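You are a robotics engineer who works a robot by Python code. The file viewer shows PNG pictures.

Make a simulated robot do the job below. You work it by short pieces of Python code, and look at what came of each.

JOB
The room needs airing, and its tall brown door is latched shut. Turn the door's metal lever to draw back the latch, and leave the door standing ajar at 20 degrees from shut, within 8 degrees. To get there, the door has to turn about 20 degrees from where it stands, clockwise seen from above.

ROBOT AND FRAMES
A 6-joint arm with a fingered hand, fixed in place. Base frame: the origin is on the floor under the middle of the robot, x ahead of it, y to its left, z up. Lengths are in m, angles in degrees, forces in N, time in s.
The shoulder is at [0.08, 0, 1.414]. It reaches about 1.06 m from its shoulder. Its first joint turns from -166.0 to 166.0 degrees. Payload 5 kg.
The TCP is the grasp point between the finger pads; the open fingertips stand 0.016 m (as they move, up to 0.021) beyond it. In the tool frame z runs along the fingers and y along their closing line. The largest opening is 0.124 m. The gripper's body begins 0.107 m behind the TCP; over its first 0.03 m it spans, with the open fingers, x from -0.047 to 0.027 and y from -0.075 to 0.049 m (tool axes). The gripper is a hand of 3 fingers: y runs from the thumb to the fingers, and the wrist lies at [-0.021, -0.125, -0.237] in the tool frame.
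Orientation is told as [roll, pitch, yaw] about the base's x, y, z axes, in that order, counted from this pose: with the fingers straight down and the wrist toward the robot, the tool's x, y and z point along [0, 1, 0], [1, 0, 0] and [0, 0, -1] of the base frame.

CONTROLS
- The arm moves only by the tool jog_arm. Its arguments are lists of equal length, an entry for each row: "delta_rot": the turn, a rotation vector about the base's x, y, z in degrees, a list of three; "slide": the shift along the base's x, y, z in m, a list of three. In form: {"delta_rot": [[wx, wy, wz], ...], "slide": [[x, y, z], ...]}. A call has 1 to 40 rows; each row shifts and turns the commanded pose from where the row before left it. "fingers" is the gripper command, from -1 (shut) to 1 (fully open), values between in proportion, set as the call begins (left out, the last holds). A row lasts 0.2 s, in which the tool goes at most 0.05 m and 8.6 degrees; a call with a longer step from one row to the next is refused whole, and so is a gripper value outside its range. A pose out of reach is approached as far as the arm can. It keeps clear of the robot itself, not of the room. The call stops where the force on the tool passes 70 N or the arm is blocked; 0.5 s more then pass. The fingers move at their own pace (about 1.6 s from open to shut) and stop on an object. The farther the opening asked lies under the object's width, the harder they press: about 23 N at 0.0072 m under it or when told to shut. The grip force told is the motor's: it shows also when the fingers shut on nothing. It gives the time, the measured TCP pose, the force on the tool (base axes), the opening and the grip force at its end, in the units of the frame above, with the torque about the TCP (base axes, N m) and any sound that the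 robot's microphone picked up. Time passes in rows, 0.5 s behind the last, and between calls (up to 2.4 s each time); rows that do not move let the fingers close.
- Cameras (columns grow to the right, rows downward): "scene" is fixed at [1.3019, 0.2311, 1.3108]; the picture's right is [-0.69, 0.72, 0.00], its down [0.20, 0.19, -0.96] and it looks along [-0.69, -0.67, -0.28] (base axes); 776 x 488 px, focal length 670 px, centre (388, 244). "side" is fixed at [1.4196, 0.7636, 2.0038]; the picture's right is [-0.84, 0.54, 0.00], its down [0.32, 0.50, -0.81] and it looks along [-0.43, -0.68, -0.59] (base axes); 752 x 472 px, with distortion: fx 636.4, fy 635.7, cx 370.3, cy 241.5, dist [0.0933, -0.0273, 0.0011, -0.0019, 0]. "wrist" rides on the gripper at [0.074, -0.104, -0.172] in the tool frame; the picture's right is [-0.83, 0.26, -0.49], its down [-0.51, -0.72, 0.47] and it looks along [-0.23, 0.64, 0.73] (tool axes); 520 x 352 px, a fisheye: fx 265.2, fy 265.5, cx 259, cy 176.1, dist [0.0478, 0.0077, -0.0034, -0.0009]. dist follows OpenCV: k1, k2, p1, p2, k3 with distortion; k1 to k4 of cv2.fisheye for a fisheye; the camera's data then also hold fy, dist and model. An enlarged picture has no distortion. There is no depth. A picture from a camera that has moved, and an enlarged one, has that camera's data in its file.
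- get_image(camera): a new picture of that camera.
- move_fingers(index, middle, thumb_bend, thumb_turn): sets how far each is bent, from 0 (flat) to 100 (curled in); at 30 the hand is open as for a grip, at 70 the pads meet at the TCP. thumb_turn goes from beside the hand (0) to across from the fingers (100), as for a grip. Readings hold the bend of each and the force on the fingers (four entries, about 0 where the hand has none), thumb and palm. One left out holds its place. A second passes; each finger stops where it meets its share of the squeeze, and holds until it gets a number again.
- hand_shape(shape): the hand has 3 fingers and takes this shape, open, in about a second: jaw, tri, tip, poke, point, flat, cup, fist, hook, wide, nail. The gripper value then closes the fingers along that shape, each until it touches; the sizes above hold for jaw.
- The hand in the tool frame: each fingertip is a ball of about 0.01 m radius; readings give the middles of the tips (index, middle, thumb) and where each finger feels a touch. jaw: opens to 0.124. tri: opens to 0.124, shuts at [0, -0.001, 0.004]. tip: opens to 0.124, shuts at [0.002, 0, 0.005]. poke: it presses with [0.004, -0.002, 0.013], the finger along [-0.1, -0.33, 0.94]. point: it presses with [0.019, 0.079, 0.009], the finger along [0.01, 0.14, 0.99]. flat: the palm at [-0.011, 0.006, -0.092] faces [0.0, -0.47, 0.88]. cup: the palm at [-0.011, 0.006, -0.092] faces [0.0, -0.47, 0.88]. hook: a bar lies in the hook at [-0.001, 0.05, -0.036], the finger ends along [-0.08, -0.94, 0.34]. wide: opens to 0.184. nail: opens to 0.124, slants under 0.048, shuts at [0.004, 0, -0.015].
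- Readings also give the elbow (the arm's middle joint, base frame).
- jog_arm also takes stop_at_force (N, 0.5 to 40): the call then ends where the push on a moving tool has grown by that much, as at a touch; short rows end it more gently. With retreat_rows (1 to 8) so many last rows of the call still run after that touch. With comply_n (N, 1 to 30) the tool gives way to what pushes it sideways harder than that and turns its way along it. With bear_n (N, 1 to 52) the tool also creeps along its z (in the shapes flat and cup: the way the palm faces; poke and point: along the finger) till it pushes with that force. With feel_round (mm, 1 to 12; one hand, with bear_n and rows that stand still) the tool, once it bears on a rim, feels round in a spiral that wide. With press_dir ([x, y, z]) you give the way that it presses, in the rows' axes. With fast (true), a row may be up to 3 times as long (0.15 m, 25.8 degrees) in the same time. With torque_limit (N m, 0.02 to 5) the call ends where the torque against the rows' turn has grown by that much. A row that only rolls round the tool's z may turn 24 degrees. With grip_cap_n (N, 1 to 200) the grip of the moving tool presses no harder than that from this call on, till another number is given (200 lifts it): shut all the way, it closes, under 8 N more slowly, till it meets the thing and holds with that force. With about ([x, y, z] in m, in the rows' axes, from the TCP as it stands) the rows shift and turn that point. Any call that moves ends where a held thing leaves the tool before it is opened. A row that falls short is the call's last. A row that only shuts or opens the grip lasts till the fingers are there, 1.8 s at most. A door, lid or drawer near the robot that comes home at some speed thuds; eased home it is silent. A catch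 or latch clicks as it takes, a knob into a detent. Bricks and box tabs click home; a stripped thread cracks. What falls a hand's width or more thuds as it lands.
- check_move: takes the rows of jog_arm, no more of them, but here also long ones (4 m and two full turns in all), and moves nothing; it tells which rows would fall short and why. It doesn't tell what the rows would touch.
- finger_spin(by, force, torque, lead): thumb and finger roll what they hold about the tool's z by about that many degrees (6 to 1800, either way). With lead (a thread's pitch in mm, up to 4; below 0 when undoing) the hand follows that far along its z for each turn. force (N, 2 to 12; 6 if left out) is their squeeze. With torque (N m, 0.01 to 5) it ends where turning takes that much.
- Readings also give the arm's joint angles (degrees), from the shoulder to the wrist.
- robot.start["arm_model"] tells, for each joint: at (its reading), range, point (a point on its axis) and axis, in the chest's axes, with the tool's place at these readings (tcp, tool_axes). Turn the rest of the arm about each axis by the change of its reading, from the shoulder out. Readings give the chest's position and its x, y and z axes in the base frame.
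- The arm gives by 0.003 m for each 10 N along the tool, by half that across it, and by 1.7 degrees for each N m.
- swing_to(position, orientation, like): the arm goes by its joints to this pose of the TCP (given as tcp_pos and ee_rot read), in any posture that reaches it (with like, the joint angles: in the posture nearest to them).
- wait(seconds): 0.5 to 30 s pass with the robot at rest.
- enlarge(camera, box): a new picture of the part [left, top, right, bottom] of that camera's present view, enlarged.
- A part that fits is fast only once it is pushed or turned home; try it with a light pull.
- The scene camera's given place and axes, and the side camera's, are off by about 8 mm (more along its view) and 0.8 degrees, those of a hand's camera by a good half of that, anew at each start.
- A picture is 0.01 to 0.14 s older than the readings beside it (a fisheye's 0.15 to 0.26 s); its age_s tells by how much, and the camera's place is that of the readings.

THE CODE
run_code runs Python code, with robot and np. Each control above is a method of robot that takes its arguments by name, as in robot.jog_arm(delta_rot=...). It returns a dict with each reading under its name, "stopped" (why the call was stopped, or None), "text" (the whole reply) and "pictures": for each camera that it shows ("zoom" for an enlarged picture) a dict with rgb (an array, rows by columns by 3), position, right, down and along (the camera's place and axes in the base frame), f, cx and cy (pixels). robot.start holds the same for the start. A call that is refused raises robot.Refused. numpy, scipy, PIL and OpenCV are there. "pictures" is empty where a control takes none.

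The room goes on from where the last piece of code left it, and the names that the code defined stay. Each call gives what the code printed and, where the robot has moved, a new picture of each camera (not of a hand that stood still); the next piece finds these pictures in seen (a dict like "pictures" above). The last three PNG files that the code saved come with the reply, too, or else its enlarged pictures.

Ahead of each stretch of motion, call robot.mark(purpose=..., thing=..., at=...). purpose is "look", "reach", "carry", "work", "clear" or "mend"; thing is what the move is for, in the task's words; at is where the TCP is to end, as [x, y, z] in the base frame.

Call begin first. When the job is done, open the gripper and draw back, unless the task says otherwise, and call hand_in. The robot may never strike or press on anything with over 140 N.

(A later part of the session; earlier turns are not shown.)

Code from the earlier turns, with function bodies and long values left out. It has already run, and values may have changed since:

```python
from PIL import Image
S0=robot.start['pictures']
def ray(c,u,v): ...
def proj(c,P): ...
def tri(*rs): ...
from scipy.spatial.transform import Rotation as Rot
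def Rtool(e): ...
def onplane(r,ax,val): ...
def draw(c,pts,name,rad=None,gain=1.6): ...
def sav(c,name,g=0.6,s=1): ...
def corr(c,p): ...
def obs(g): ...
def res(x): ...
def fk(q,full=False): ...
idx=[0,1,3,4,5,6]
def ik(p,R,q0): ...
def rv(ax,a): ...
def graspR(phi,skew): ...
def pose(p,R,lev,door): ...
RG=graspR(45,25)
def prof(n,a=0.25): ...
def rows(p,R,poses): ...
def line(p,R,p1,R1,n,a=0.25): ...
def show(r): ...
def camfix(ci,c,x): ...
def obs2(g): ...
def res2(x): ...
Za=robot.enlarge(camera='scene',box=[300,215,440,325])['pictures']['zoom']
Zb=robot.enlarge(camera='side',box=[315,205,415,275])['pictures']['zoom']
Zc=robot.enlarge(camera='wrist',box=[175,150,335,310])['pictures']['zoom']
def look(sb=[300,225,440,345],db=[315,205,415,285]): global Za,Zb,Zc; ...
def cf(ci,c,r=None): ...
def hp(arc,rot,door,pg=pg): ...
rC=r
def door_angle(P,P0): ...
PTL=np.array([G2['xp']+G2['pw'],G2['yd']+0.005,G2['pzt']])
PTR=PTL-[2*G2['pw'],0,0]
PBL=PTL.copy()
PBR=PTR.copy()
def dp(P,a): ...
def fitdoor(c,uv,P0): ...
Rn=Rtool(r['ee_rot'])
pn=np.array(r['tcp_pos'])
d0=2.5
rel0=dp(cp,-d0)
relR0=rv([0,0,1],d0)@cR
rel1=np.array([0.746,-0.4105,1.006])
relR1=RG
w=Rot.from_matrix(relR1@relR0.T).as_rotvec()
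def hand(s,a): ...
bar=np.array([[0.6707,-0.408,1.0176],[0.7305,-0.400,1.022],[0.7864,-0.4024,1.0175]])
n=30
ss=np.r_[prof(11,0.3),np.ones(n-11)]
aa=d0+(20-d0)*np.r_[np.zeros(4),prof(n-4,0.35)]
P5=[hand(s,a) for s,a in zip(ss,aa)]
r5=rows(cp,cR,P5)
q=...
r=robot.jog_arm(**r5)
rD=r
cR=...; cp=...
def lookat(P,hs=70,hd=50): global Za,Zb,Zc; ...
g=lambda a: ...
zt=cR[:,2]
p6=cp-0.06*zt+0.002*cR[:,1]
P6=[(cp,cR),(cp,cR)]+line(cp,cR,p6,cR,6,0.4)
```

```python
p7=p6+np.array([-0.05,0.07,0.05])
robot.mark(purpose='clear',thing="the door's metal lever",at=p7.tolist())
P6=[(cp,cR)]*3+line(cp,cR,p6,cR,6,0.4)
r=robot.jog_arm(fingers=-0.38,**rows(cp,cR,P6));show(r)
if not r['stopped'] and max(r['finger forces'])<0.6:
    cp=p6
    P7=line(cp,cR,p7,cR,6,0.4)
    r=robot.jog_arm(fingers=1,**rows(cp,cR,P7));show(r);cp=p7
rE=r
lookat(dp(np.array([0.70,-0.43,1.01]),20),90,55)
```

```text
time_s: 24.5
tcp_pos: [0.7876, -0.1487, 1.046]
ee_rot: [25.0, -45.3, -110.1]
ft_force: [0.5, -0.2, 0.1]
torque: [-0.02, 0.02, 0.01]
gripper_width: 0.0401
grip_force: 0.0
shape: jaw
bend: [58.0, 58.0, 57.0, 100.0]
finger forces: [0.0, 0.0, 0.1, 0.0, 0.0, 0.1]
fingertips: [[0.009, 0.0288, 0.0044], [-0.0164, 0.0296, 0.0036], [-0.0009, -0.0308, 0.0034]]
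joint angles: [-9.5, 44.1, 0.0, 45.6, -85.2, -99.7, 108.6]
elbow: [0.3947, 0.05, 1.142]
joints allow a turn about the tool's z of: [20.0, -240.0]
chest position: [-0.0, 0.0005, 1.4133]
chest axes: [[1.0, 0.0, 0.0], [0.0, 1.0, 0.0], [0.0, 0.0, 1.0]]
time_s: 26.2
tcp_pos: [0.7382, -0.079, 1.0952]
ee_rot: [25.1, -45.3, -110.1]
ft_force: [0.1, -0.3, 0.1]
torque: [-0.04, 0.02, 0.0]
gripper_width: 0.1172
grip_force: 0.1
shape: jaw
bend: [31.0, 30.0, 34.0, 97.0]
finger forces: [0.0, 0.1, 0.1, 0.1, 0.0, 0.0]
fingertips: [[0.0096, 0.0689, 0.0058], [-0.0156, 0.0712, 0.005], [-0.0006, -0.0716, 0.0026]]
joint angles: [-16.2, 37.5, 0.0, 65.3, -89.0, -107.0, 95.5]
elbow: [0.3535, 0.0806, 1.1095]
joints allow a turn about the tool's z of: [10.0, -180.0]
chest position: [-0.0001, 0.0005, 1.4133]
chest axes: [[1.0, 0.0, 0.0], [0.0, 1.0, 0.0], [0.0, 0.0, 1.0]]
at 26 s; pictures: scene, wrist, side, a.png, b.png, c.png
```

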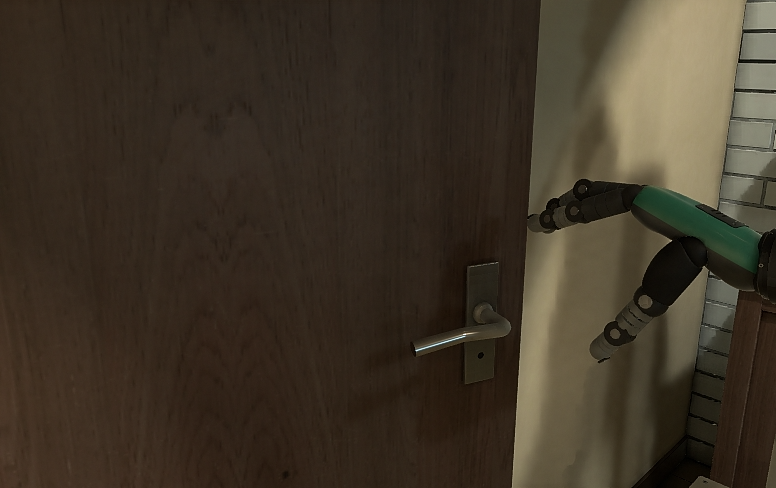

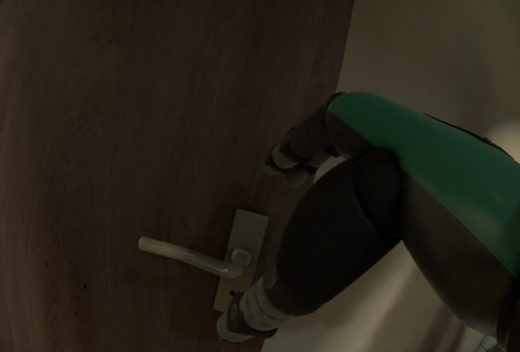

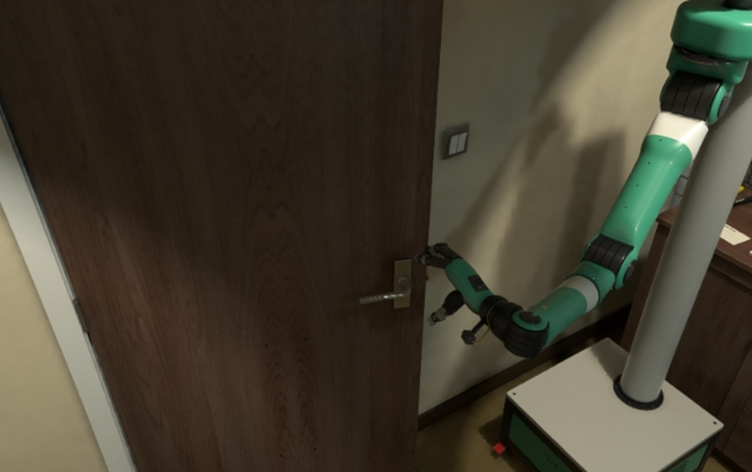

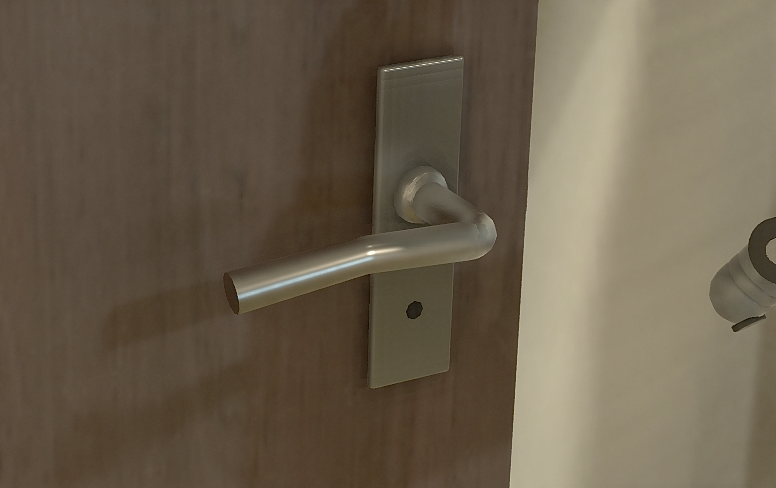

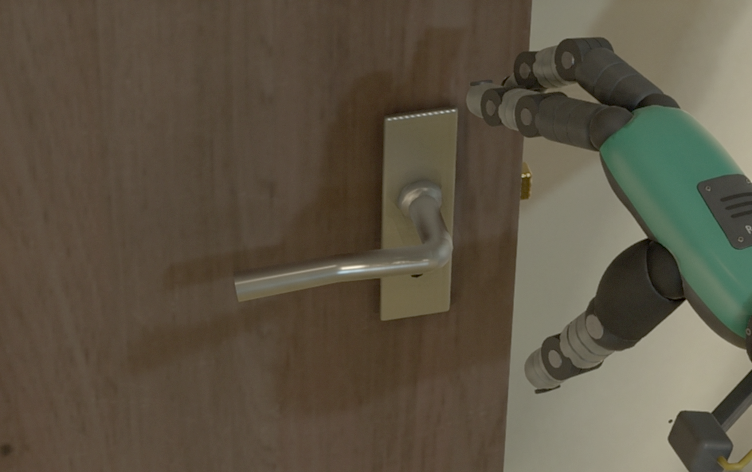

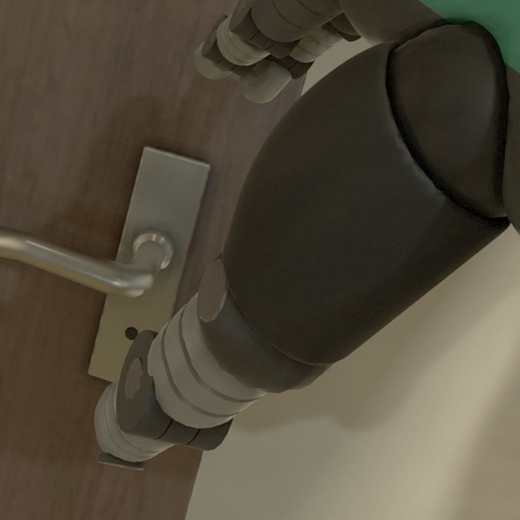

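Request:
hand_in()

```text
Handed in.
```

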